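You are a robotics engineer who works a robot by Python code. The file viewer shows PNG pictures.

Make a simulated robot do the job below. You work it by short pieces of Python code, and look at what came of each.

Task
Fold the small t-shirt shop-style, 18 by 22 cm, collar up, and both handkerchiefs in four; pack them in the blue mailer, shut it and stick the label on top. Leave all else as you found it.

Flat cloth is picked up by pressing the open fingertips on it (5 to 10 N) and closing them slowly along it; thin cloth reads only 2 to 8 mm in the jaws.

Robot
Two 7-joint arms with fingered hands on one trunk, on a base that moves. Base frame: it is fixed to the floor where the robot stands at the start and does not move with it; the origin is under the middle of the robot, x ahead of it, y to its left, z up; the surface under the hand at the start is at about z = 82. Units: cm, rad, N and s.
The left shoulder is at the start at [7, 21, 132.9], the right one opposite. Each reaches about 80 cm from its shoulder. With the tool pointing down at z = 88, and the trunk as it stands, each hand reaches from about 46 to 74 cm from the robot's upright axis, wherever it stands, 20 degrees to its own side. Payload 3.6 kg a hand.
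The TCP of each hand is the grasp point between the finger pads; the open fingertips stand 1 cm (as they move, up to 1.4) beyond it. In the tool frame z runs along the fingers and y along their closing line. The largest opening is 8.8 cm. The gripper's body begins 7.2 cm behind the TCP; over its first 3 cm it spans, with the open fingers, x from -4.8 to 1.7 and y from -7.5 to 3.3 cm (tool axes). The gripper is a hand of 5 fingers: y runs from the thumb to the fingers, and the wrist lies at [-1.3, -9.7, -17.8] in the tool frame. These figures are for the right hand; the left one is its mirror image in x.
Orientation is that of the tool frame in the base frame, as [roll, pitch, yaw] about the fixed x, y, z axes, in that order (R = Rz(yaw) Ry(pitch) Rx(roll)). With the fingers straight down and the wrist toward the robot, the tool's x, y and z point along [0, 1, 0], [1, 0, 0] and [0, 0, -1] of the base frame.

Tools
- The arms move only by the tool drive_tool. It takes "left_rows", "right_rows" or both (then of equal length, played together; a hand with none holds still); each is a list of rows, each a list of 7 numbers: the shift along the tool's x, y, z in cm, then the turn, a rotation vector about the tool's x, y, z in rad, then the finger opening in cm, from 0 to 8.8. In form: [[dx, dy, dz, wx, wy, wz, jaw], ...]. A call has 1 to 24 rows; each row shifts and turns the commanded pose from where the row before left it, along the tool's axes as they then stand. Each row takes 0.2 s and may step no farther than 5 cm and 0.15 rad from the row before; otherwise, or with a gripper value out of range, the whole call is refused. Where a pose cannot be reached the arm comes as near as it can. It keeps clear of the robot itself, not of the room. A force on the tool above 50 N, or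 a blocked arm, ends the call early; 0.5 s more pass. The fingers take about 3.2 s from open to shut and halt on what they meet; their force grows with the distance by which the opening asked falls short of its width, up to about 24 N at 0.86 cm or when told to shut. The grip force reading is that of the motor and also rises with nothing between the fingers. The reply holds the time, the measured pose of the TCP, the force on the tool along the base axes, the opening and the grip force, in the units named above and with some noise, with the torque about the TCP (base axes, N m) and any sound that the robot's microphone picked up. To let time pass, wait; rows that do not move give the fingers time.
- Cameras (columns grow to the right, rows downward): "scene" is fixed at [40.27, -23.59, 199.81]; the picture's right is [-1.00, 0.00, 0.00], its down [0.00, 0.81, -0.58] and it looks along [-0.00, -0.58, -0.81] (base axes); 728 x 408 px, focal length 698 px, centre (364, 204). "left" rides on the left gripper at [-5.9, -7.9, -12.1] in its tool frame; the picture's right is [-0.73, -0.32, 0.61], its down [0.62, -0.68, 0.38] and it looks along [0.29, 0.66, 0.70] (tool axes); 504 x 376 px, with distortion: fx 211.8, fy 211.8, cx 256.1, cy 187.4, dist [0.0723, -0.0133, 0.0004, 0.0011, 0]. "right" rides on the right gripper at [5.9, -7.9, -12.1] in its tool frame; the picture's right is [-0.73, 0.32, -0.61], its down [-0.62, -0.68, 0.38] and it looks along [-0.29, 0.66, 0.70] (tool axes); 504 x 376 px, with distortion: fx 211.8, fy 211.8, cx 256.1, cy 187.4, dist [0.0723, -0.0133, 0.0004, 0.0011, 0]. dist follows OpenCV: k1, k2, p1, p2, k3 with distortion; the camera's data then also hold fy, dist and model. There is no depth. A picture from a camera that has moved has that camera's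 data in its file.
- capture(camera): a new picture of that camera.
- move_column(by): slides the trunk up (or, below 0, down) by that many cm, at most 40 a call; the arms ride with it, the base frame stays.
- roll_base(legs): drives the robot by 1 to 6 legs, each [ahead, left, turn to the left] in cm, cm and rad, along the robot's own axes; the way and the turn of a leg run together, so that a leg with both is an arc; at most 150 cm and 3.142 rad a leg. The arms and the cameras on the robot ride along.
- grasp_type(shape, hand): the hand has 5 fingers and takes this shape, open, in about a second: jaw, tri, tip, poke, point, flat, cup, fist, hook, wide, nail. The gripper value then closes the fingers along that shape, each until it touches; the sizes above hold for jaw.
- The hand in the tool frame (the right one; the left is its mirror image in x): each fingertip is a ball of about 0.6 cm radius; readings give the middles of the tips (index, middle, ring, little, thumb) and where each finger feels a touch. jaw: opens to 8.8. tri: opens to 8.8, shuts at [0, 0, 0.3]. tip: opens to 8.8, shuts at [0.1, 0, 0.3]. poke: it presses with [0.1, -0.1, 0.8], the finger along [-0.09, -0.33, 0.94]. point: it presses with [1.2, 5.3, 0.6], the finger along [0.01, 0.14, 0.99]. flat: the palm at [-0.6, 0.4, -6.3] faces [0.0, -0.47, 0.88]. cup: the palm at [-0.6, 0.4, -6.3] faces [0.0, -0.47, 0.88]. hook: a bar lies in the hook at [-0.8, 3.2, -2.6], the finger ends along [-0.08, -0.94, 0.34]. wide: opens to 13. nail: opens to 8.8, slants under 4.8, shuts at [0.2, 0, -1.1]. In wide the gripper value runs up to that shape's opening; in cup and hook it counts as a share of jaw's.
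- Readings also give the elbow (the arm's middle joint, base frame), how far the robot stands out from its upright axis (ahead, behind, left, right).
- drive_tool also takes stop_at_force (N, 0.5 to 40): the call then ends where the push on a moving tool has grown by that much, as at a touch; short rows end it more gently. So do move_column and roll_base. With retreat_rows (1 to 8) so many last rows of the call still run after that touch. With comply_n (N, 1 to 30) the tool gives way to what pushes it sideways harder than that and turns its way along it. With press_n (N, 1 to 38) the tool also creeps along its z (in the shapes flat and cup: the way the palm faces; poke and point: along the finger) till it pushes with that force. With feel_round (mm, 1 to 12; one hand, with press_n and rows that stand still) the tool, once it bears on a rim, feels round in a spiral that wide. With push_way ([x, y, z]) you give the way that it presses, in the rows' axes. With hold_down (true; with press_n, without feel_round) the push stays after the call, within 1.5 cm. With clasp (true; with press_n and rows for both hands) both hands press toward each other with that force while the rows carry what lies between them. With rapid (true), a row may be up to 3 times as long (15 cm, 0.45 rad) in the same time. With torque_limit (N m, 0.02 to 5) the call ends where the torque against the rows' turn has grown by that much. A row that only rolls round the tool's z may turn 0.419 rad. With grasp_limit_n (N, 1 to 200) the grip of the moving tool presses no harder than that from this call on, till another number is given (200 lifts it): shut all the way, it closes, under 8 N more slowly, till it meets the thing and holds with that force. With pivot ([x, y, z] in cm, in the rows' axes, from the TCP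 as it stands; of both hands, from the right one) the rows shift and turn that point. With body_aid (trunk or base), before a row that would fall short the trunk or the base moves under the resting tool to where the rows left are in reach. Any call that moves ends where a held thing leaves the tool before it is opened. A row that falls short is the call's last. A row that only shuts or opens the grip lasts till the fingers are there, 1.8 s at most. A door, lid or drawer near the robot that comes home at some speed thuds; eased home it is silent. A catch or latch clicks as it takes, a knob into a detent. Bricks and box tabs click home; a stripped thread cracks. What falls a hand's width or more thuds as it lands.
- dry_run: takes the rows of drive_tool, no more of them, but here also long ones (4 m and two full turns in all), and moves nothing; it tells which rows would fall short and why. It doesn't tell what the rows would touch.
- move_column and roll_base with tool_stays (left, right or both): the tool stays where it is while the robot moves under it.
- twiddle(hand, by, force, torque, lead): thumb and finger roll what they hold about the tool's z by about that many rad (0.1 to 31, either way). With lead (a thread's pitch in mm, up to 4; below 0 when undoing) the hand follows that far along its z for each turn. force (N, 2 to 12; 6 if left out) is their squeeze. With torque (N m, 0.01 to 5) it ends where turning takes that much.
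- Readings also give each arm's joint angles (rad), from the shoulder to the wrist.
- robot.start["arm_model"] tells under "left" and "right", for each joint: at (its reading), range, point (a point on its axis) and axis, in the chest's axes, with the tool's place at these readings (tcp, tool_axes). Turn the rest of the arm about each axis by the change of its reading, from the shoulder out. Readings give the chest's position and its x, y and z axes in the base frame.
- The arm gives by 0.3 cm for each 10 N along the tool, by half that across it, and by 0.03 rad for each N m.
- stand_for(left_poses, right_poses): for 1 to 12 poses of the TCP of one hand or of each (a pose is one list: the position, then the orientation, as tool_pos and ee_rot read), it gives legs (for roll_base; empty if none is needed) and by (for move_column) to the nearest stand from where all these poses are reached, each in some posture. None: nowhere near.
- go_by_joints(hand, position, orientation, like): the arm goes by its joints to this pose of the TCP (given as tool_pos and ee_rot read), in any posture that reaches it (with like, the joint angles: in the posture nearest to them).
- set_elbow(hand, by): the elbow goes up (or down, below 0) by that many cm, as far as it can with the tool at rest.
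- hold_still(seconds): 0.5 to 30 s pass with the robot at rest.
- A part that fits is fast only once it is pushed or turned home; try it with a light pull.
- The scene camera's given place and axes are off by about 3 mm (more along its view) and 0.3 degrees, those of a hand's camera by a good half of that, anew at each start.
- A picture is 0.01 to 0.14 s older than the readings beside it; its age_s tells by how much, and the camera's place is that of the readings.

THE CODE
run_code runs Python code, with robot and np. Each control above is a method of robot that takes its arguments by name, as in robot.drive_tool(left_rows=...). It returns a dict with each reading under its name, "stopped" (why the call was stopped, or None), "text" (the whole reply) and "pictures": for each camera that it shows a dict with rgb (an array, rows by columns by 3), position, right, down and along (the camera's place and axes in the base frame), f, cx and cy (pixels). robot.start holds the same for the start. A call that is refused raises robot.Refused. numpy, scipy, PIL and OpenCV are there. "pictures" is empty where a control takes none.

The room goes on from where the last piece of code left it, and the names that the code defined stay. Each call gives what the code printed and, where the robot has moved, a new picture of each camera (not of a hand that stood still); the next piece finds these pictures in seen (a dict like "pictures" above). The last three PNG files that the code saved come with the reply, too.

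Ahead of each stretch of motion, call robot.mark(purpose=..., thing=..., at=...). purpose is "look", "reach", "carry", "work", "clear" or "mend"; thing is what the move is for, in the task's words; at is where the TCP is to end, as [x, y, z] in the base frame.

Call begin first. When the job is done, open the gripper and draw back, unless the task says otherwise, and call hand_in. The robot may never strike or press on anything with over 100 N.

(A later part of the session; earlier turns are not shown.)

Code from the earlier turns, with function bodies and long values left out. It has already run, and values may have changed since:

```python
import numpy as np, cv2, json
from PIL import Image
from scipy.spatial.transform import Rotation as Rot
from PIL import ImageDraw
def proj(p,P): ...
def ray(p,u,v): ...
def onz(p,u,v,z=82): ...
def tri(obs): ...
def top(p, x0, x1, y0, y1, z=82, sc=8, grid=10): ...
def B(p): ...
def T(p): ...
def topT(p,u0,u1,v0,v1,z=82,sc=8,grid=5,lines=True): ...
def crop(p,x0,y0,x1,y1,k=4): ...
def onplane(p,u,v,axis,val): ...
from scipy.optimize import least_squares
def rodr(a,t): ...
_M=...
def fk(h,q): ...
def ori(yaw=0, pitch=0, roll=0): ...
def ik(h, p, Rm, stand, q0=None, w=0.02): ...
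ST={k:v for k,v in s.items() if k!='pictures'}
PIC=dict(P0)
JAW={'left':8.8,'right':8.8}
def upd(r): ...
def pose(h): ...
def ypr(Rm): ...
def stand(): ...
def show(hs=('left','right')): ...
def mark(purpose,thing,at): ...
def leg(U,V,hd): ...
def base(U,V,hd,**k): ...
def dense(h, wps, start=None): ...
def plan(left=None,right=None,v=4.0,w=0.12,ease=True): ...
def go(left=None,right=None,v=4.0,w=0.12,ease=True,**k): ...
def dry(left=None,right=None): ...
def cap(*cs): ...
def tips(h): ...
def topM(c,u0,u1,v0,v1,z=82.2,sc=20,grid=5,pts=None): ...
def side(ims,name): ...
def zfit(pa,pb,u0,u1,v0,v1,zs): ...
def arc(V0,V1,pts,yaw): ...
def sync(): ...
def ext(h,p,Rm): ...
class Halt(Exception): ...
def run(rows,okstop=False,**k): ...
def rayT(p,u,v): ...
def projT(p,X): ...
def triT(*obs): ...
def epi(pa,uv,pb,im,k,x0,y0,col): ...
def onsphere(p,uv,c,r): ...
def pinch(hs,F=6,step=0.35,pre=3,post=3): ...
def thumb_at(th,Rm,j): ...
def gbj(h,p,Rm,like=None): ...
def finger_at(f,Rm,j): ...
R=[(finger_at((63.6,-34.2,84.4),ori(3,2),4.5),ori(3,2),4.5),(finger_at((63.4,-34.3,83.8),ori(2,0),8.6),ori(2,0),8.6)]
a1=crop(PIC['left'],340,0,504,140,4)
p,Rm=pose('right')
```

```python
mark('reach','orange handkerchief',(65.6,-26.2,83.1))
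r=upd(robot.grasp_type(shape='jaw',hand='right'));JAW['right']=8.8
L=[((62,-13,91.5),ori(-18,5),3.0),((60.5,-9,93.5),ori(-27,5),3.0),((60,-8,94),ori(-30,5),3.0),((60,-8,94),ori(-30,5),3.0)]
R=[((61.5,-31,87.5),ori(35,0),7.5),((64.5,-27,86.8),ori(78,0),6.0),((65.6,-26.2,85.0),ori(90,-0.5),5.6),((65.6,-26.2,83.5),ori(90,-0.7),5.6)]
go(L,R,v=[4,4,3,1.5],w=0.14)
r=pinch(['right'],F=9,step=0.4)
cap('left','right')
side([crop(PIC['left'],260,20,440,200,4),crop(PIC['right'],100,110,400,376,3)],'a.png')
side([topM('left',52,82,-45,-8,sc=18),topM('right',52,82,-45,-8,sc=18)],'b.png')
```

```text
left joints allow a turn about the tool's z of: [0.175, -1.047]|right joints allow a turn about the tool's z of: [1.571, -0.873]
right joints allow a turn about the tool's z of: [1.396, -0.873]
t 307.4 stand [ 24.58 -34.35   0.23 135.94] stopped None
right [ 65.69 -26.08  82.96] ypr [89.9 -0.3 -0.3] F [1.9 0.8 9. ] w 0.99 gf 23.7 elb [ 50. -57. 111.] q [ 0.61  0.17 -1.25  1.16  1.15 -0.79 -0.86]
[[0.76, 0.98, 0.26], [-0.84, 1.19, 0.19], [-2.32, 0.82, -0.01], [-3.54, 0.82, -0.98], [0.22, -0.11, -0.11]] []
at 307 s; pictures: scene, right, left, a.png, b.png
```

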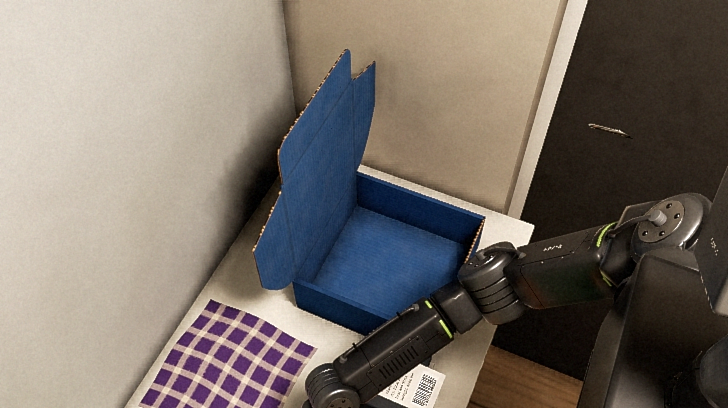

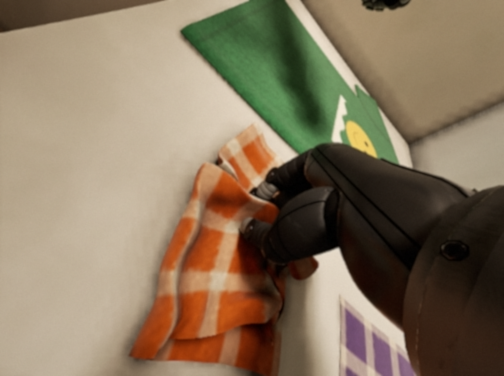

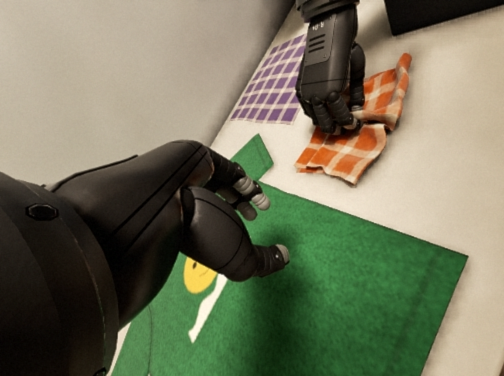

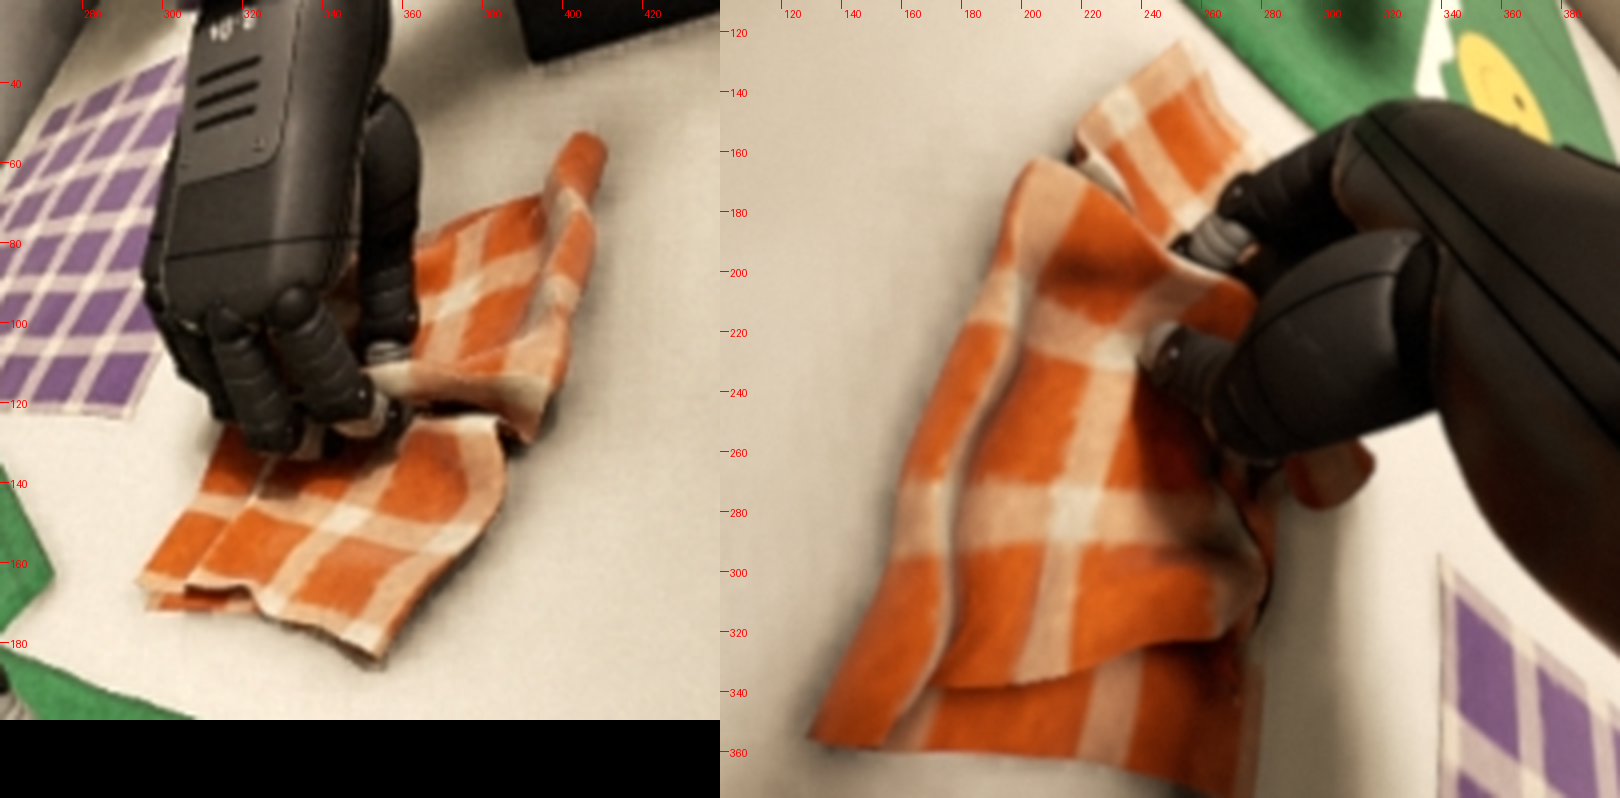

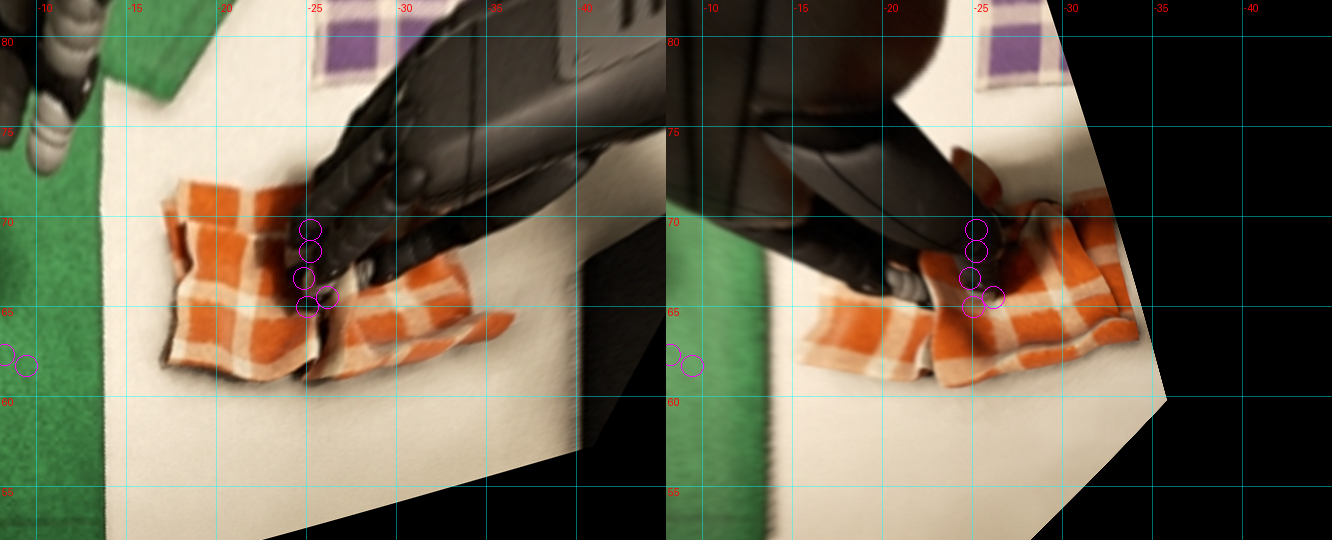

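```python
mark('work','orange handkerchief',(65.7,-26.1,89))
go(right=[((65.7,-26.1,89),ori(90,0),0)],v=2.0)
show(['right'])
cap('left','right')
side([crop(PIC['left'],260,0,440,200,4),crop(PIC['right'],100,110,400,376,3)],'a.png')
```

```text
right joints allow a turn about the tool's z of: [1.745, -1.222]
t 309.0 stand [ 24.58 -34.35   0.23 135.93] stopped None
right [ 65.6  -26.15  88.57] ypr [90.3 -0.5  0.4] F [ 0.4 -0.  -0.5] w 0.68 gf 24.2 elb [ 51. -60. 112.] q [ 0.65  0.24 -1.24  1.38  1.09 -0.92 -0.69]
at 309 s; pictures: scene, right, a.png
```

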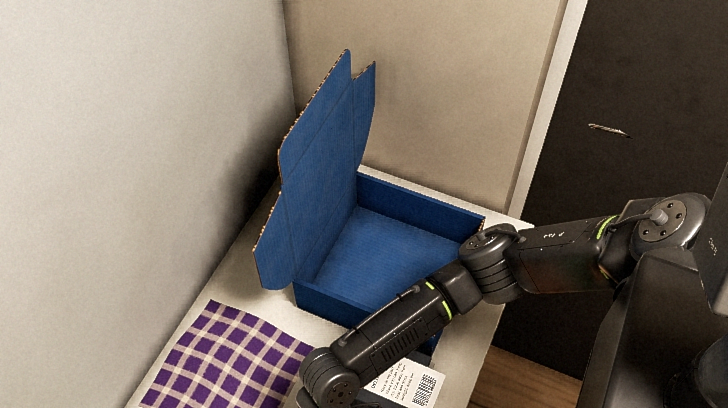

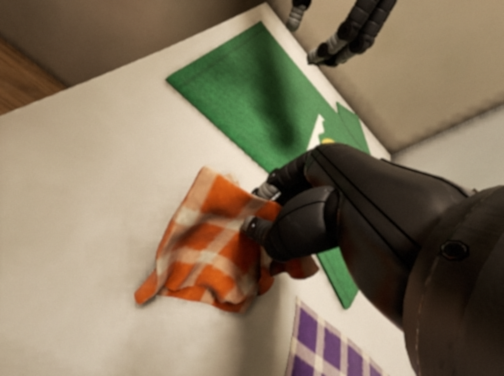

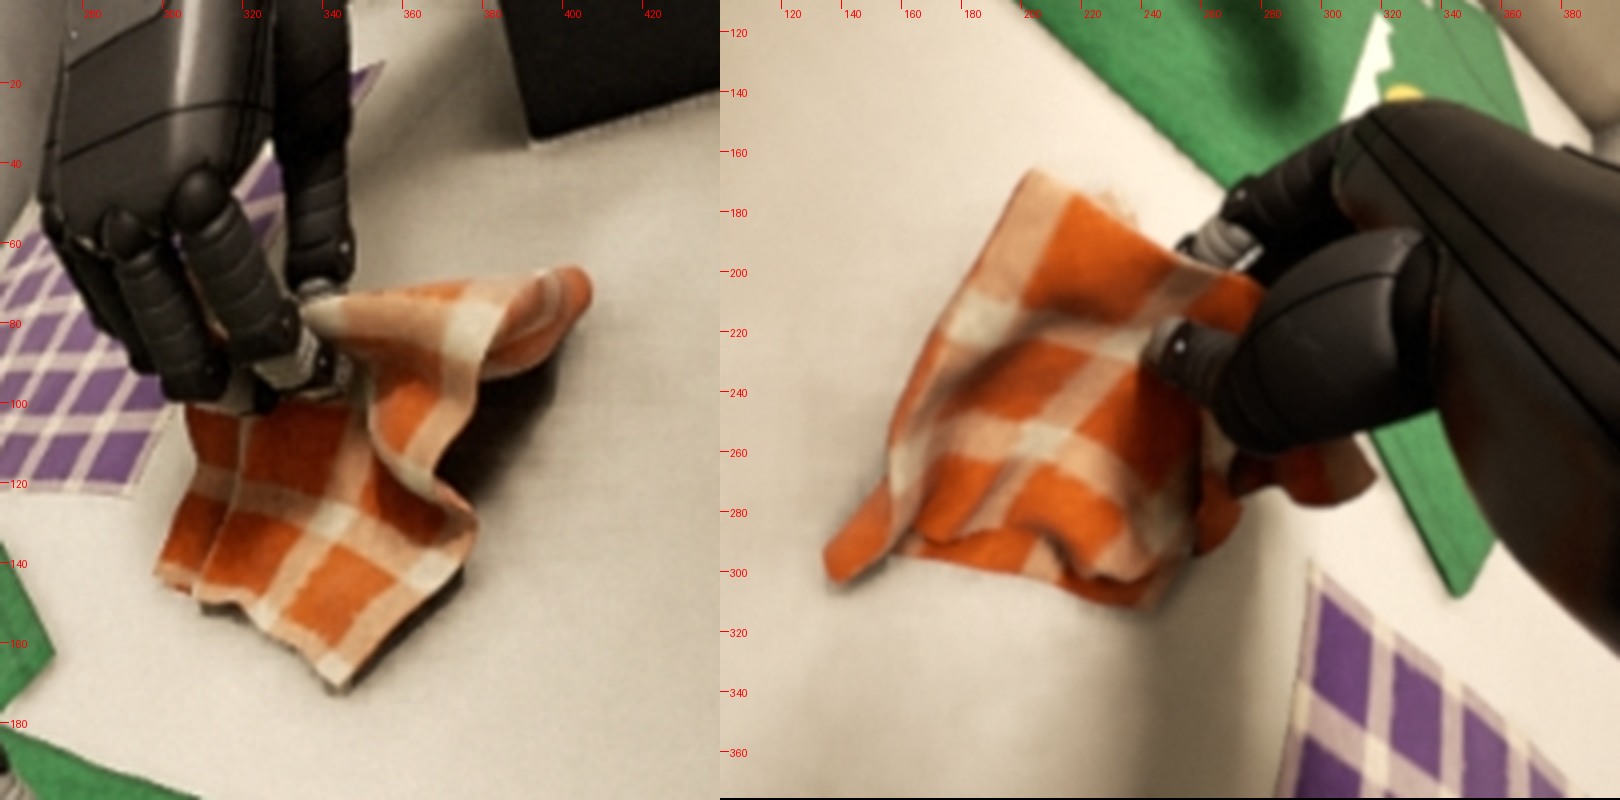

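```python
mark('work','orange handkerchief',(72,-31,94))
R=[((66.3,-26.6,93),ori(84,2),0),((69,-29,94.5),ori(45,18),0),((72.5,-31,94),ori(0,36),0)]
go(right=R,v=3,w=0.13)
show(['right'])
cap('left','right')
side([crop(PIC['left'],230,0,410,200,4),crop(PIC['right'],100,110,400,376,3)],'a.png')
```

```text
right joints allow a turn about the tool's z of: [0.0, -4.538]
t 312.7 stand [ 24.58 -34.35   0.23 135.93] stopped None
right [ 72.49 -31.07  94.08] ypr [ 0.  36.2  0.1] F [-0.3  0.5  0.2] w 0.57 gf 24.1 elb [ 30. -49. 106.] q [-0.12 -0.13 -0.6   1.59 -1.25 -0.65  1.17]
at 313 s; pictures: scene, right, a.png
```

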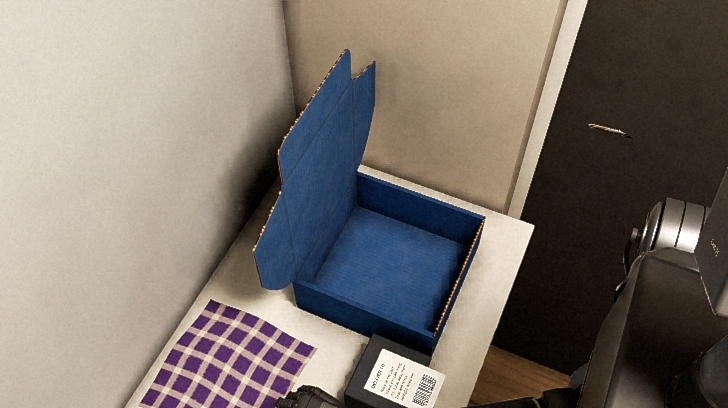

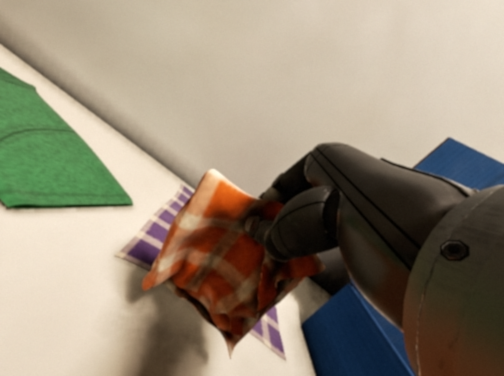

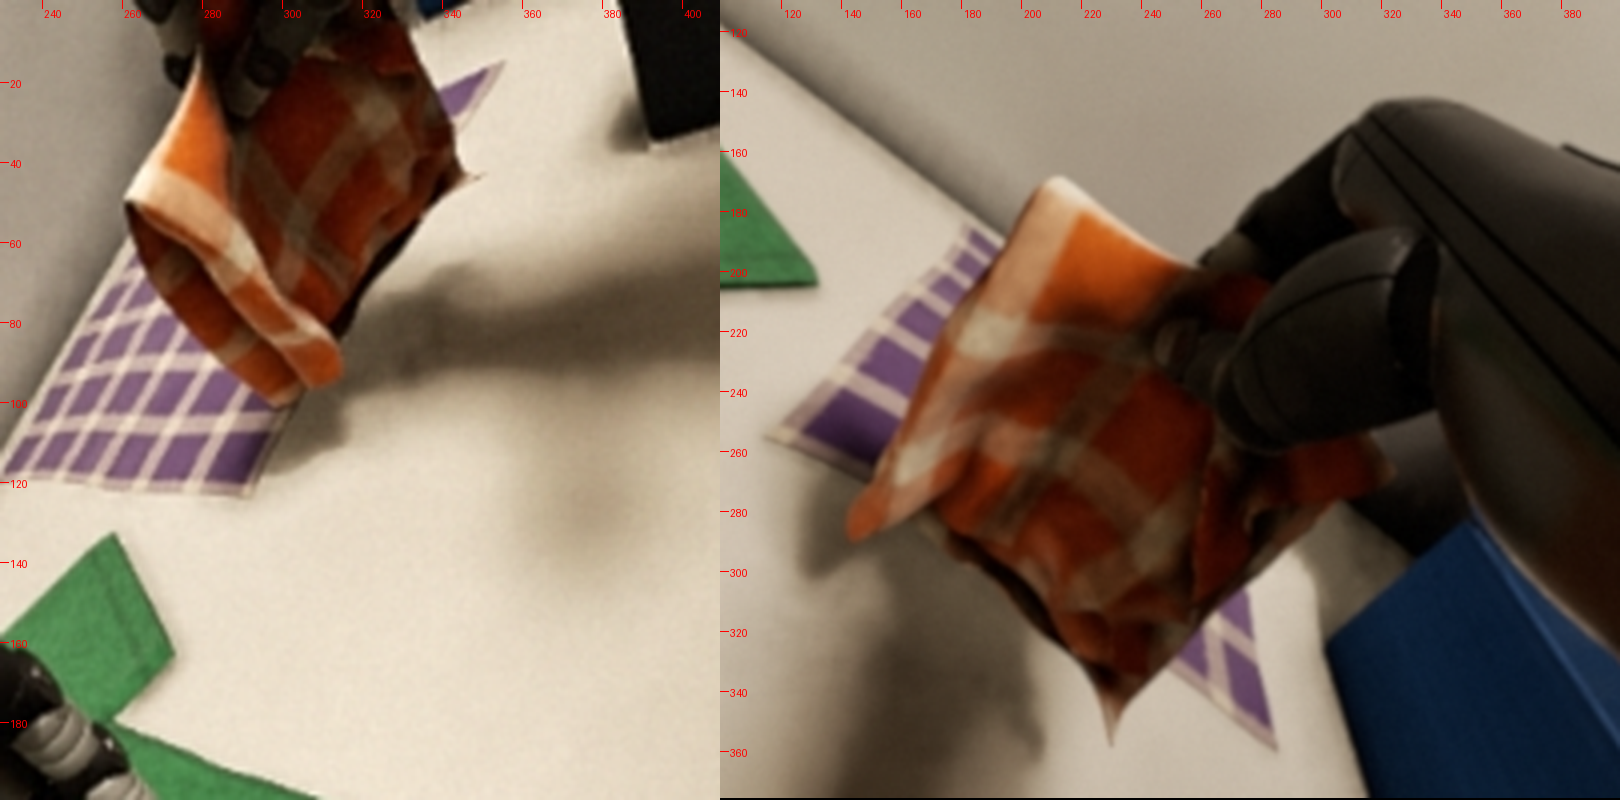

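```python
mark('work','orange handkerchief',(61.8,-31,83.7))
R=[((71,-31,91.8),ori(0,36),0),((66.5,-31,87.6),ori(0,36),0),((61.8,-31,83.7),ori(0,36),0)]
dry(right=R)
go(right=R,v=[2.5,2.5,2])
show(['right'])
cap('left','right')
side([crop(PIC['left'],260,0,440,200,4),crop(PIC['right'],100,110,400,376,3)],'a.png')
side([topM('left',52,82,-45,-8,sc=18)],'b.png')
```

```text
every row is in reach
right fingertips at the last pose, as now bent (base frame): [[44.1, -54.7, 84.1], [43.4, -55.5, 84.0], [42.3, -56.5, 84.0], [41.3, -57.4, 84.8], [42.9, -54.3, 83.9]]
right joints allow a turn about the tool's z of: [0.349, -3.84]
t 314.9 stand [ 24.58 -34.35   0.23 135.93] stopped None
right [ 61.76 -30.92  83.7 ] ypr [ 0.1 35.9 -0.2] F [-0.4  0.9  0.7] w 0.57 gf 23.8 elb [ 28. -53. 105.] q [-0.18  0.02 -0.87  1.34 -1.61 -0.86  1.79]
at 315 s; pictures: scene, right, a.png, b.png
```

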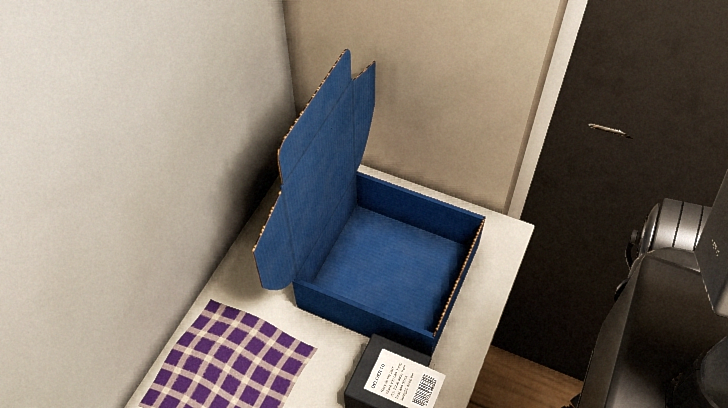

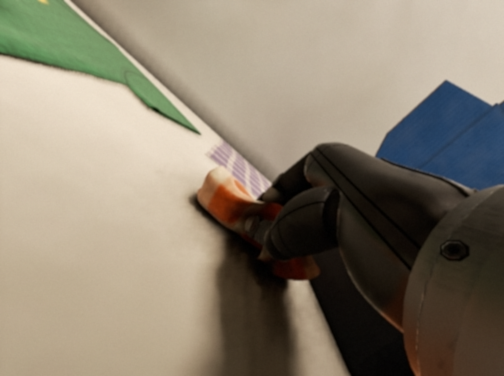

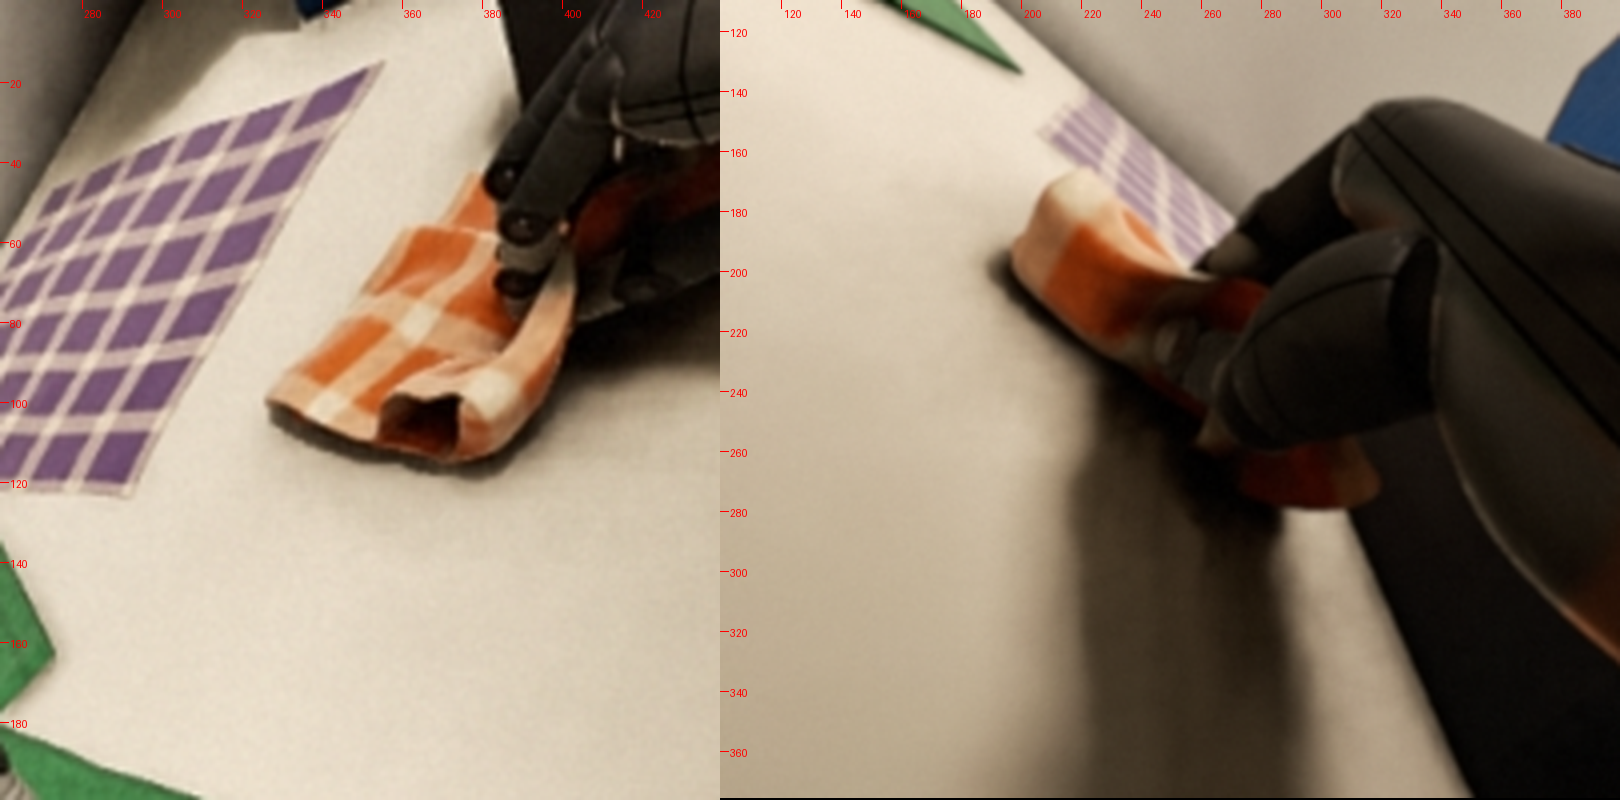

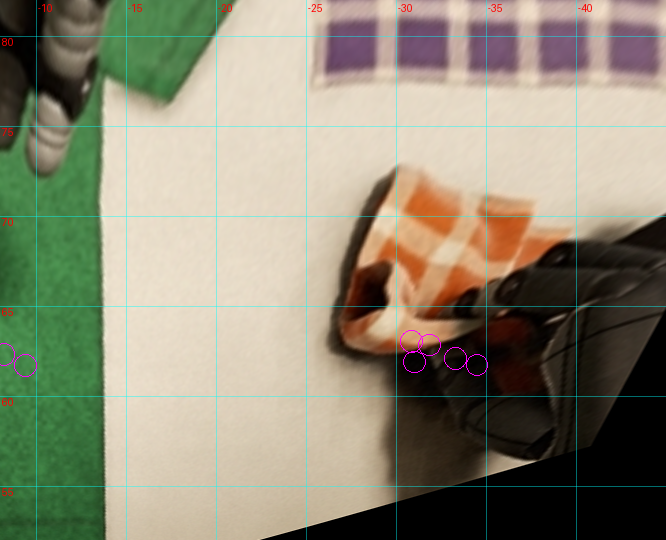

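```python
def release_wps(h,yw,pt,back=3.5,j=3.2,up=3.0):
    p,Rm=pose(h);th=p-thumb_at([0,0,0],Rm,0)
    f=Rot.from_euler('z',yw,degrees=True).apply([1,0,0]);Z=np.array([0,0,1.])
    th1=th-0.3*f-0.25*Z
    return [(thumb_at(th1,ori(yw,pt),1.2),ori(yw,pt),1.2),(thumb_at(th1-0.5*f,ori(yw,pt-1),j-.2),ori(yw,pt-1),j-.2),
          (thumb_at(th1-back*f+0.1*Z,ori(yw,pt*.75),j),ori(yw,pt*.75),j),(thumb_at(th1-(back+1)*f+up*Z,ori(yw,pt*.5),j),ori(yw,pt*.5),j)]
mark('clear','orange handkerchief',(59.5,-31,87))
W=release_wps('right',0,36,back=4.2,j=3.4,up=2.5)
go(right=W[:1],v=0.3,okstop=True)
go(right=W[1:],v=[0.35,1.2,1.5],okstop=True)
show(['right'])
cap('left','right')
side([crop(PIC['left'],290,0,470,200,4),crop(PIC['right'],100,70,400,336,3)],'a.png')
side([topM('left',52,82,-45,-8,sc=18),topM('right',52,82,-45,-8,sc=18)],'b.png')
```

```text
right joints allow a turn about the tool's z of: [0.349, -3.84]
right joints allow a turn about the tool's z of: [0.175, -4.363]
t 318.1 stand [ 24.58 -34.35   0.23 135.9 ] stopped None
right [ 57.99 -30.9   86.26] ypr [-0.4 17.9 -0.1] F [-0.5  0.5 -0.1] w 3.28 gf 0.0 elb [ 24. -53. 106.] q [-0.31  0.02 -0.81  1.7  -1.07 -0.91  1.18]
at 318 s; pictures: scene, right, a.png, b.png
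```

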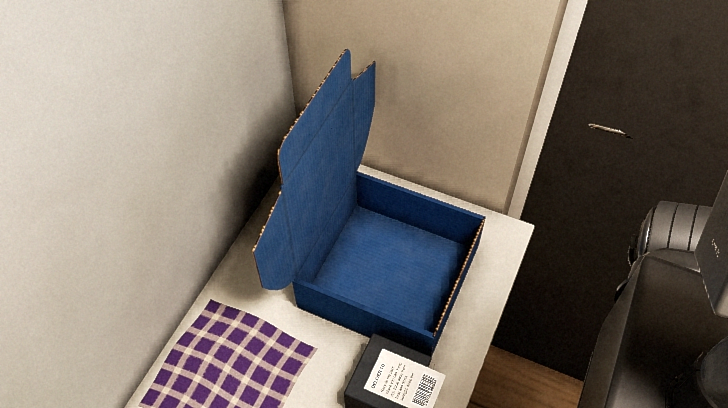

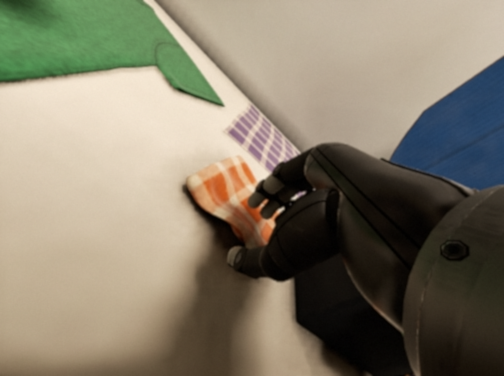

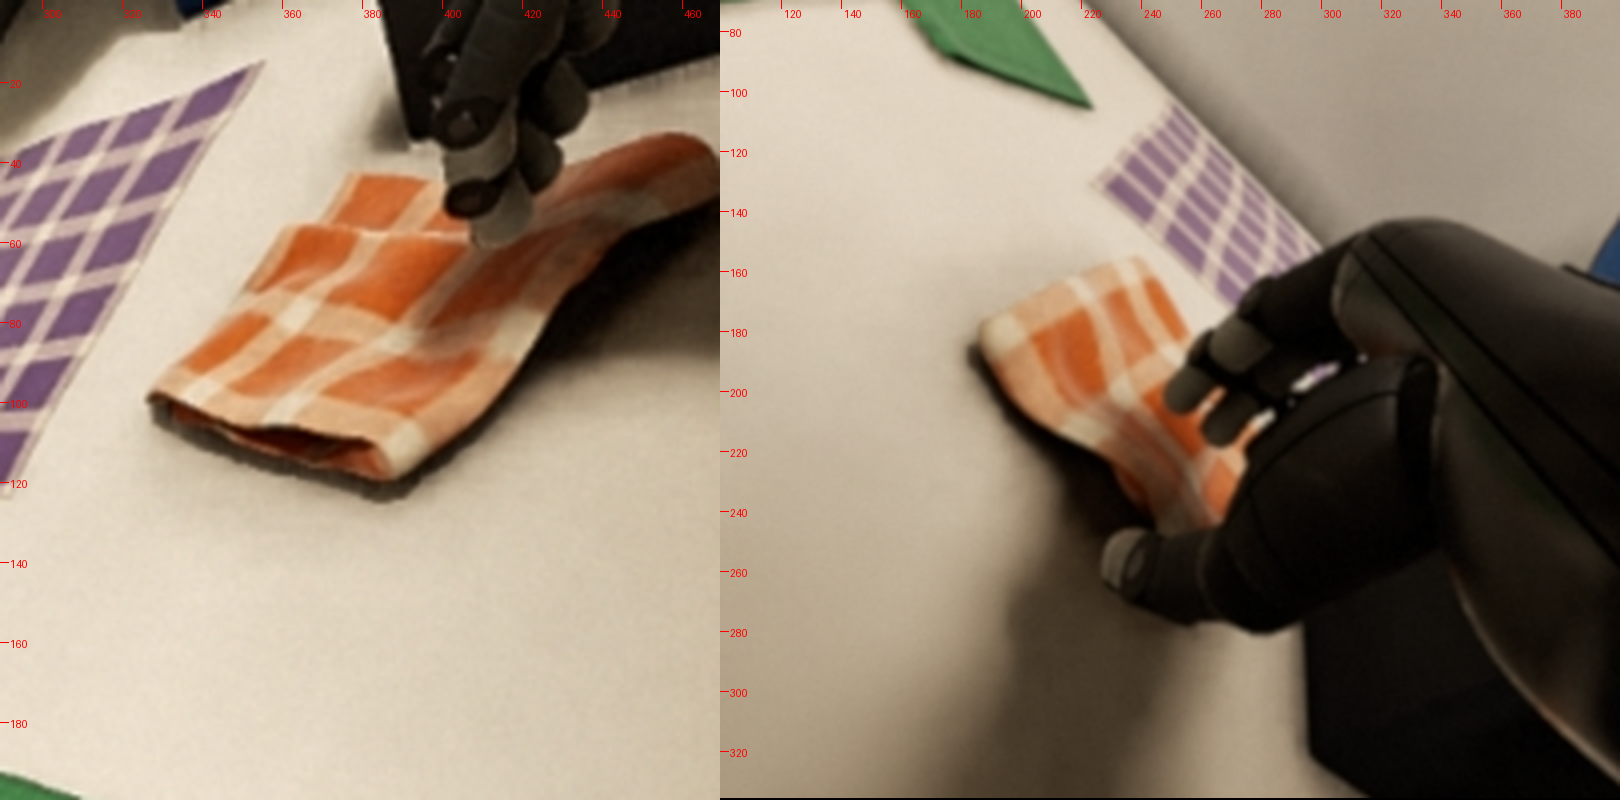

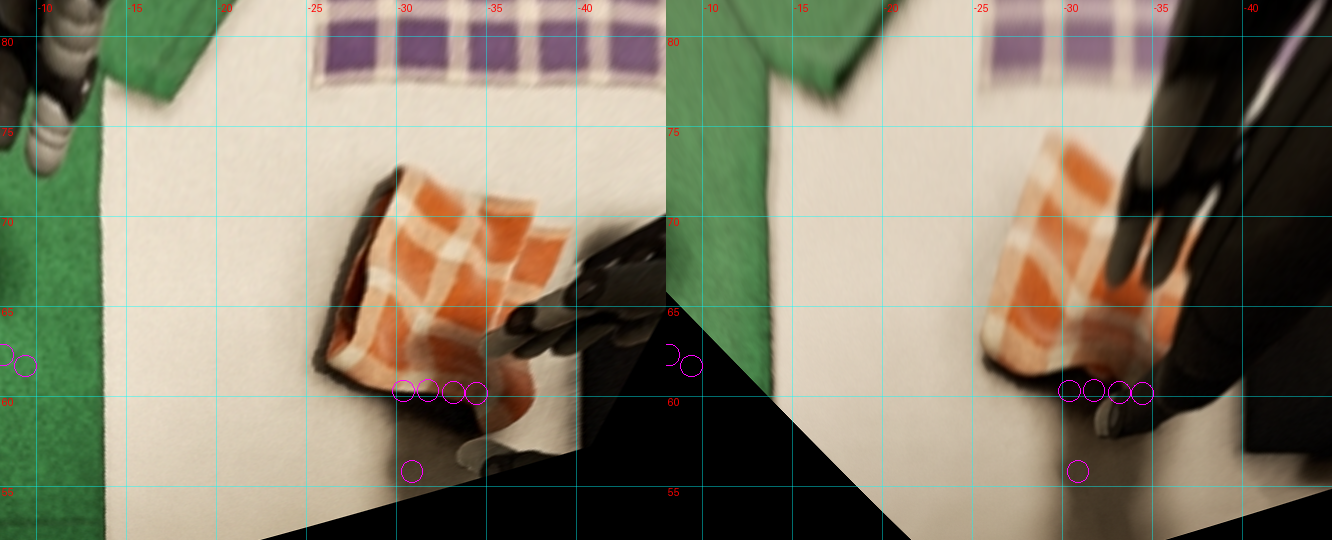

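```python
print(_M['left']['rg'].T)
def marg(h,q): 
    rg=_M[h]['rg'];m=np.minimum(q-rg[:,0],rg[:,1]-q);m[3]=min(q[3]-0.35,rg[3,1]-q[3]);return m.min(),m.argmin()+1
def ikb(h,p,Rm,st,seeds=None):
    best=None
    for q0 in (seeds or [None]):
        q,e,pts=ik(h,p,Rm,st,q0)
        if best is None or e<best[1]-1e-3: best=(q,e,pts)
    return best
for st in [(25,-8,45,133),(25,-15,45,133),(25,-20,45,130),(25,-20,30,128),(25,-25,60,133),(25,-15,60,133),(25,-10,30,128)]:
    print(st)
    for h,p,yw in(('right',(89.5,-5.7,83),90),('left',(56.5,-5.7,83),90),('left',(56.5,-5.7,83),-90)):
        q,e,pts=ikb(h,p,ori(yw,0),st)
        print('  ',h,yw,q.round(2),round(e,2),np.round(marg(h,q),2),'elb',pts[3].round(0))
```

```text
[[-1.15 -0.4  -2.57  0.03 -2.86 -1.41 -3.  ]
 [ 2.97  2.57  2.57  2.51  2.86  1.41  3.  ]]
(25, -8, 45, 133)
   right 90 [ 0.29  0.58  0.14  0.9   1.17 -1.2  -1.45] 0.0 [0.21 6.  ] elb [ 64. -23. 110.]
   left 90 [-0.23 -0.38 -1.05  1.23 -0.99 -1.39  1.91] 6.22 [0.02 2.  ] elb [ 21.  -1. 106.]
   left -90 [ 0.52 -0.21 -1.37  1.08  1.09 -1.16 -1.26] 0.0 [0.19 2.  ] elb [ 32.  16. 108.]
(25, -15, 45, 133)
   right 90 [ 0.43  0.48  0.09  0.82  1.05 -1.16 -1.38] 0.0 [0.25 6.  ] elb [ 65. -25. 110.]
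   left 90 [-0.19 -0.38 -0.91  1.27 -1.01 -1.39  1.78] 4.38 [0.02 6.  ] elb [ 22.  -7. 106.]
   left -90 [ 0.6  -0.08 -1.35  1.13  1.22 -1.19 -1.35] 0.0 [0.23 6.  ] elb [ 31.  14. 108.]
(25, -20, 45, 130)
   right 90 [ 0.5   0.45 -0.01  0.88  1.01 -1.17 -1.23] 0.0 [0.25 6.  ] elb [ 65. -28. 107.]
   left 90 [-0.22 -0.38 -0.81  1.43 -1.05 -1.39  1.6 ] 3.92 [0.02 6.  ] elb [ 22. -12. 103.]
   left -90 [ 0.72  0.04 -1.38  1.24  1.35 -1.21 -1.34] 0.0 [0.2 6. ] elb [ 31.  13. 107.]
(25, -20, 30, 128)
   right 90 [ 0.87  0.13  0.03  0.45  0.72 -1.14 -1.41] 0.0 [0.1 4. ] elb [ 65. -26. 111.]
   left 90 [-0.33 -0.38 -0.61  1.67 -1.13 -1.39  1.56] 4.35 [0.02 2.  ] elb [ 21. -13. 101.]
   left -90 [ 0.67  0.36 -1.27  1.58  1.32 -1.16 -1.12] 0.0 [0.25 6.  ] elb [ 33.  18. 105.]
(25, -25, 60, 133)
   right 90 [ 0.31  0.54  0.24  0.88  1.05 -1.1  -1.26] 0.0 [0.32 6.  ] elb [ 66. -28. 109.]
   left 90 [ 0.03 -0.38 -1.02  1.14 -0.81 -1.39  1.65] 2.72 [0.02 2.  ] elb [ 23. -13. 106.]
   left -90 [ 0.67 -0.38 -1.13  0.6   1.13 -1.37 -1.83] 0.0 [0.02 2.  ] elb [ 31.   0. 112.]
(25, -15, 60, 133)
   right 90 [ 0.03  0.64  0.35  1.03  1.24 -1.13 -1.33] 0.0 [0.28 6.  ] elb [ 65. -26. 109.]
   left 90 [-0.13 -0.38 -1.18  1.17 -0.89 -1.39  1.77] 4.79 [0.02 2.  ] elb [ 21.  -7. 106.]
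   left -90 [ 0.67 -0.38 -1.56  0.79  1.39 -1.17 -1.55] 0.16 [0.02 2.  ] elb [ 31.   9. 112.]
(25, -10, 30, 128)
   right 90 [ 0.64  0.39 -0.16  0.82  1.05 -1.25 -1.34] 0.0 [0.16 6.  ] elb [ 64. -25. 107.]
   left 90 [-0.39 -0.38 -0.81  1.57 -1.15 -1.39  1.76] 6.67 [0.02 2.  ] elb [ 20.  -4. 102.]
   left -90 [ 0.65  0.16 -1.38  1.54  1.16 -1.11 -0.92] 0.0 [0.3 6. ] elb [ 36.  23. 104.]
at 318 s; pictures: none, as the robot has not moved
```

```python
def ikfree(h,p,yw,st,pt0=0,rl0=0,q0=None,wt=0.05,mg=0.15):
    # IK with free pitch and roll (penalised), joints kept mg from limits
    Rs=Rot.from_euler('z',st[2],degrees=True).as_matrix();o=np.array([st[0],st[1],st[3]])
    pc=Rs.T@(np.array(p,float)-o);m=_M[h]
    qn=np.array([0.3,0.35,-0.3 if h=='left' else 0.3,1.4,0,-0.7,0])
    lo=m['rg'][:,0]+mg;hi=m['rg'][:,1]-mg;lo[3]=0.55
    x0=np.r_[np.clip(qn if q0 is None else q0,lo+.01,hi-.01),pt0,rl0]
    def f(x):
        a,b,_=fk(h,x[:7]);Rc=Rs.T@ori(yw,x[7],x[8])
        return np.r_[3*(a-pc),60*Rot.from_matrix(b@Rc.T).as_rotvec(),0.2*(x[:7]-qn)*np.array([.3,1,.5,.2,.3,1,.2]),wt*(x[7]-pt0),wt*(x[8]-rl0)]
    r=least_squares(f,x0,bounds=(np.r_[lo,-70,-70],np.r_[hi,70,70]))
    a,b,pts=fk(h,r.x[:7])
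    return r.x[:7],r.x[7],r.x[8],float(np.linalg.norm(r.fun[:6]))/3,pts@Rs.T+o
seq=[(-5.7,83,0,0),(-20,116,0,0),(-2,99.5,0,0),(-18.5,83.7,25,-15)]
for st in [(26,-22,45,133),(26,-26,40,133),(26,-22,35,130),(26,-28,50,133)]:
    print(st)
    for h,U,yw in(('right',92,90),('left',54.2,-90)):
        for V,z,pr,pl in seq:
            s=list(st)
            q,pt,rl,e,pts=ikfree(h,(U,V,z),yw,s,pr if h=='right' else pl)
            print('  ',h,V,z,q.round(2),'pt %.0f rl %.0f e %.2f'%(pt,rl,e),'elb',pts[3].round(0))
```

```text
(26, -22, 45, 133)
   right -5.7 83 [ 0.66  0.33  0.18  0.55  0.82 -1.06 -1.47] pt -0 rl -3 e 0.00 elb [ 67. -25. 112.]
   right -20 116 [ 0.65  1.39 -0.48  1.51  1.87 -1.26 -0.8 ] pt 0 rl -0 e 0.00 elb [ 71. -49. 129.]
   right -2 99.5 [ 0.71  0.61 -0.33  1.1   1.16 -1.26 -0.85] pt 0 rl -0 e 0.00 elb [ 71. -30. 115.]
   right -18.5 83.7 [ 0.4   0.55  0.37  0.55  1.45 -1.26 -1.94] pt 22 rl -4 e 0.01 elb [ 66. -35. 110.]
   left -5.7 83 [ 0.64  0.13 -1.35  1.29  1.31 -1.2  -1.4 ] pt -0 rl 0 e 0.00 elb [ 28.  12. 109.]
   left -20 116 [ 1.47 -0.09 -1.48  1.86  1.78 -1.1  -0.46] pt 0 rl 0 e 0.00 elb [ 41.  15. 130.]
   left -2 99.5 [ 1.06  0.32 -1.46  1.71  1.64 -1.24 -1.09] pt 0 rl 0 e 0.00 elb [ 30.  21. 118.]
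   left -18.5 83.7 [ 0.57 -0.15 -1.55  1.32  0.87 -1.25 -0.92] pt -15 rl 0 e 0.00 elb [ 33.   4. 108.]
(26, -26, 40, 133)
   right -5.7 83 [ 0.7   0.16  0.15  0.55  0.69 -0.85 -1.53] pt 1 rl -14 e 0.02 elb [ 65. -28. 112.]
   right -20 116 [ 1.12  1.17 -0.93  1.42  1.79 -1.26 -0.73] pt 0 rl -0 e 0.00 elb [ 73. -50. 129.]
   right -2 99.5 [ 0.9   0.34 -0.31  0.81  0.97 -1.26 -0.95] pt 0 rl -0 e 0.00 elb [ 70. -29. 117.]
   right -18.5 83.7 [ 0.52  0.42  0.29  0.55  1.32 -1.16 -1.91] pt 21 rl -6 e 0.01 elb [ 66. -37. 110.]
   left -5.7 83 [ 0.63  0.28 -1.27  1.34  1.36 -1.21 -1.44] pt -0 rl 0 e 0.00 elb [ 28.  11. 109.]
   left -20 116 [ 1.45  0.11 -1.45  1.96  1.78 -1.13 -0.47] pt 0 rl 0 e 0.00 elb [ 41.  15. 130.]
   left -2 99.5 [ 1.03  0.49 -1.39  1.74  1.67 -1.26 -1.15] pt -0 rl 0 e 0.00 elb [ 29.  20. 119.]
   left -18.5 83.7 [ 0.64  0.02 -1.53  1.44  0.94 -1.22 -0.89] pt -15 rl 0 e 0.00 elb [ 33.   5. 108.]
(26, -22, 35, 130)
   right -5.7 83 [ 0.77  0.18  0.05  0.55  0.74 -1.03 -1.44] pt 0 rl -7 e 0.01 elb [ 66. -27. 110.]
   right -20 116 [ 1.44  1.16 -1.27  1.37  1.93 -1.26 -0.79] pt 0 rl -0 e 0.00 elb [ 71. -49. 129.]
   right -2 99.5 [ 0.96  0.42 -0.56  0.9   1.18 -1.26 -0.88] pt 0 rl -0 e 0.00 elb [ 70. -30. 116.]
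   right -18.5 83.7 [ 0.57  0.45  0.17  0.55  1.39 -1.26 -1.86] pt 23 rl -4 e 0.01 elb [ 66. -36. 109.]
   left -5.7 83 [ 0.63  0.36 -1.29  1.56  1.31 -1.17 -1.22] pt 0 rl 0 e 0.00 elb [ 30.  16. 106.]
   left -20 116 [ 1.53  0.08 -1.42  1.99  1.78 -1.1  -0.3 ] pt 0 rl 0 e 0.00 elb [ 45.  17. 129.]
   left -2 99.5 [ 1.02  0.55 -1.35  1.92  1.62 -1.25 -0.95] pt 0 rl 0 e 0.00 elb [ 31.  24. 116.]
   left -18.5 83.7 [ 0.71  0.02 -1.59  1.56  0.94 -1.22 -0.66] pt -15 rl 0 e 0.00 elb [ 37.   9. 107.]
(26, -28, 50, 133)
   right -5.7 83 [ 0.66  0.32  0.23  0.55  0.76 -0.97 -1.44] pt 0 rl -6 e 0.01 elb [ 67. -27. 112.]
   right -20 116 [ 0.55  1.36 -0.34  1.53  1.78 -1.26 -0.69] pt 0 rl -0 e 0.00 elb [ 73. -50. 128.]
   right -2 99.5 [ 0.74  0.56 -0.25  1.01  1.05 -1.26 -0.84] pt 0 rl -0 e 0.00 elb [ 71. -31. 116.]
   right -18.5 83.7 [ 0.39  0.53  0.4   0.55  1.46 -1.22 -1.9 ] pt 23 rl -2 e 0.00 elb [ 67. -37. 110.]
   left -5.7 83 [ 0.72  0.08 -1.35  1.11  1.42 -1.26 -1.6 ] pt -0 rl 0 e 0.00 elb [ 28.   7. 110.]
   left -20 116 [ 1.47 -0.03 -1.47  1.82  1.88 -1.16 -0.66] pt 0 rl 0 e 0.00 elb [ 37.  12. 130.]
   left -2 99.5 [ 1.16  0.28 -1.54  1.53  1.81 -1.26 -1.32] pt -0 rl 0 e 0.00 elb [ 28.  16. 121.]
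   left -18.5 83.7 [ 0.64 -0.11 -1.55  1.31  0.98 -1.26 -1.05] pt -15 rl 0 e 0.00 elb [ 31.   1. 109.]
at 318 s; pictures: none, as the robot has not moved
```

```python
pic=PIC['scene'];im=Image.fromarray(np.clip(pic['rgb'].astype(float)**0.6*9.5,0,255).astype(np.uint8)).resize((1456,816),Image.LANCZOS);d=ImageDraw.Draw(im)
st=stand()
def pl(P,c):
    uv=np.array([projT(pic,p) for p in P])*2;d.line([tuple(x) for x in uv],fill=c,width=1)
print(projT(pic,(48.3,-50,82)))
pl([(48.3,v,82) for v in (-90,-20)],(255,0,0))
for z,c in((82,(0,255,0)),(110,(0,255,255)),(135.9,(255,255,0))):
    pl([(st[0]+15*np.cos(a),st[1]+15*np.sin(a),z) for a in np.linspace(0,6.283,40)],c)
im.save('a.png')
```

```text
[465.49 401.21]
at 318 s; pictures: a.png
```

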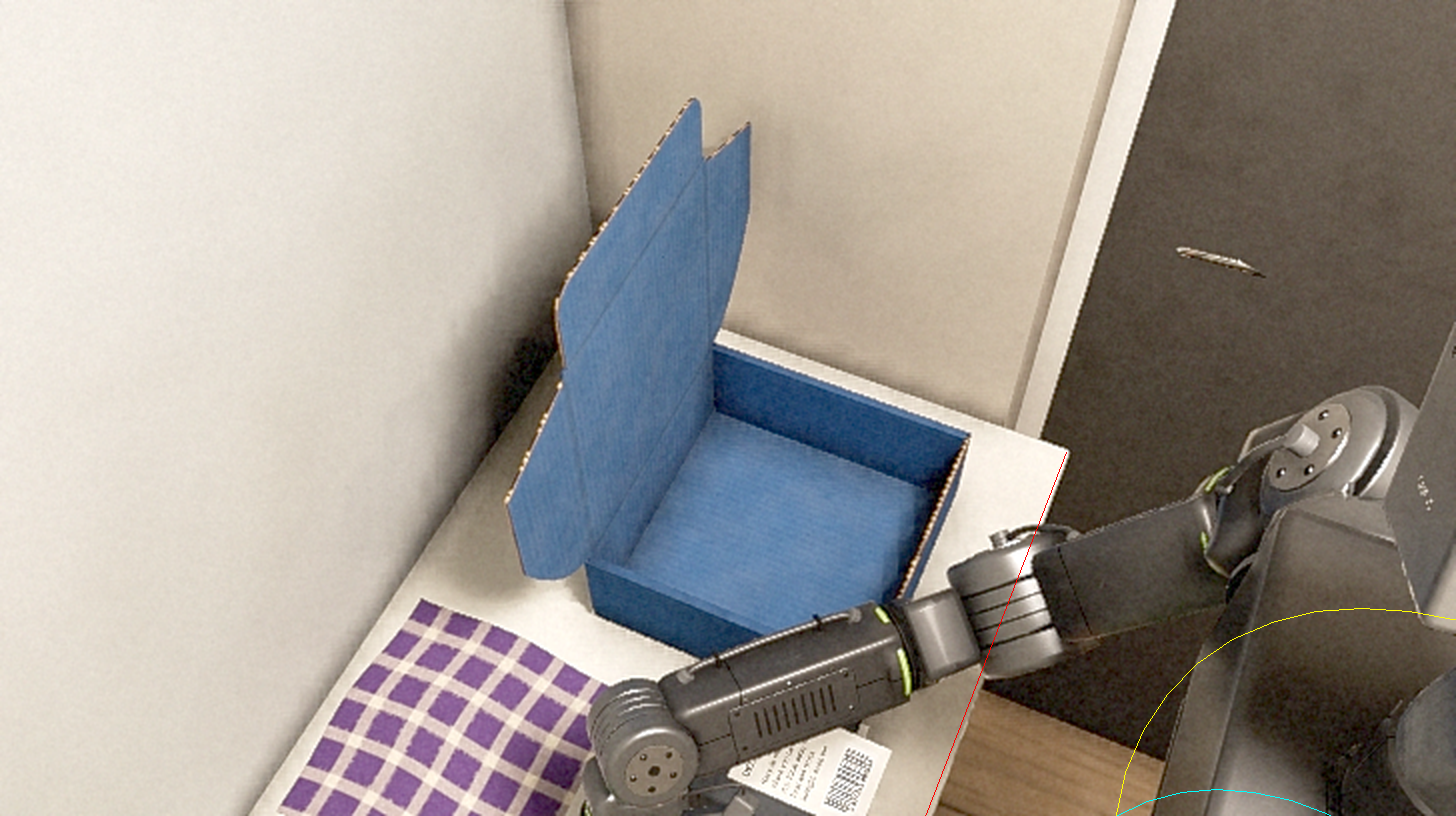

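```python
mark('reach','t-shirt',(91.8,-5.7,83.2))
L=[((58,-6.5,95),ori(-45,3),4.0),((56,-5,96),ori(-62,0),5.0)]
R=[((63,-29,93),ori(20,10),4.0),((76,-22,98),ori(60,5),5.0)]
dry(L,R)
go(L,R,v=4.5,w=0.14)
show()
r=base(26.3,-20,47,tool_stays='both');show()
print(ST['text'][-600:])
```

```text
every row is in reach
left fingertips at the last pose, as now bent (base frame): [[48.2, -30.4, 95.6], [49.7, -30.3, 95.7], [51.0, -30.3, 96.0], [52.3, -30.4, 97.0], [48.5, -26.2, 95.8]]
right fingertips at the last pose, as now bent (base frame): [[61.2, -50.4, 98.1], [62.0, -51.6, 98.1], [62.7, -52.7, 98.3], [63.5, -53.6, 99.4], [57.7, -53.5, 97.6]]
left joints allow a turn about the tool's z of: [3.316, 0.0]|right joints allow a turn about the tool's z of: [0.873, -1.222]
t 320.6 stand [ 24.58 -34.35   0.23 135.97] stopped None
left [56.04 -5.   96.03] ypr [-62.2   0.4   0. ] F [-1.  -0.9 -1.6] w 4.91 gf 0.1 elb [ 34.  18. 132.] q [ 0.34  1.51 -1.13  2.1   1.63 -0.38 -0.83]
right [ 76.02 -22.    98.14] ypr [59.9  5.3  0.2] F [ 0.   0.2 -0.7] w 4.97 gf 0.1 elb [ 51. -54. 112.] q [ 0.65  0.04 -0.9   1.36  0.66 -1.02 -0.2 ]
t 327.9 stand [ 26.06 -19.55  47.96 135.93] stopped None
left [55.9  -4.93 96.02] ypr [-61.2   0.   -0.2] F [-0.7 -1.  -1.2] w 4.93 gf 0.1 elb [ 26.  18. 114.] q [ 0.73  0.23 -1.37  1.74  1.1  -1.1  -0.58]
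right [ 76.12 -21.68  98.08] ypr [60.8  5.2  0.4] F [-0.2  0.7  0.1] w 4.97 gf 0.0 elb [ 59. -55. 128.] q [-1.11  1.06  0.49  2.18  0.8  -0.45  0.24]
: [0.1, 0.7, 0.1]
right_ft_torque: [-0.08, 0.02, -0.03]
right_grip_width: 4.97
right_gripper_force: 0.0
right_shape: jaw
right_fingertips: [[0.54, 3.01, 0.29], [-0.9, 3.08, 0.29], [-2.24, 3.06, 0.04], [-3.57, 3.37, -0.92], [0.04, -3.26, 0.27]]
right_joint angles: [-1.115, 1.065, 0.489, 2.176, 0.803, -0.45, 0.237]
right_elbow: [30.2, -75.3, 127.6]
trunk travel left (down, up): [-89.5, 4.5]
robot x, y, heading: [15.34, -28.74, 0.4]
stands out: [40.0, 27.0, 31.0, 56.0]
chest position: [15.64, -29.04, 135.93]
chest axes: [[0.9239, 0.3826, -0.001], [-0.3826, 0.9239, 0.0016], [0.0015, -0.0011, 1.0]]
at 328 s; pictures: scene, right, left
```

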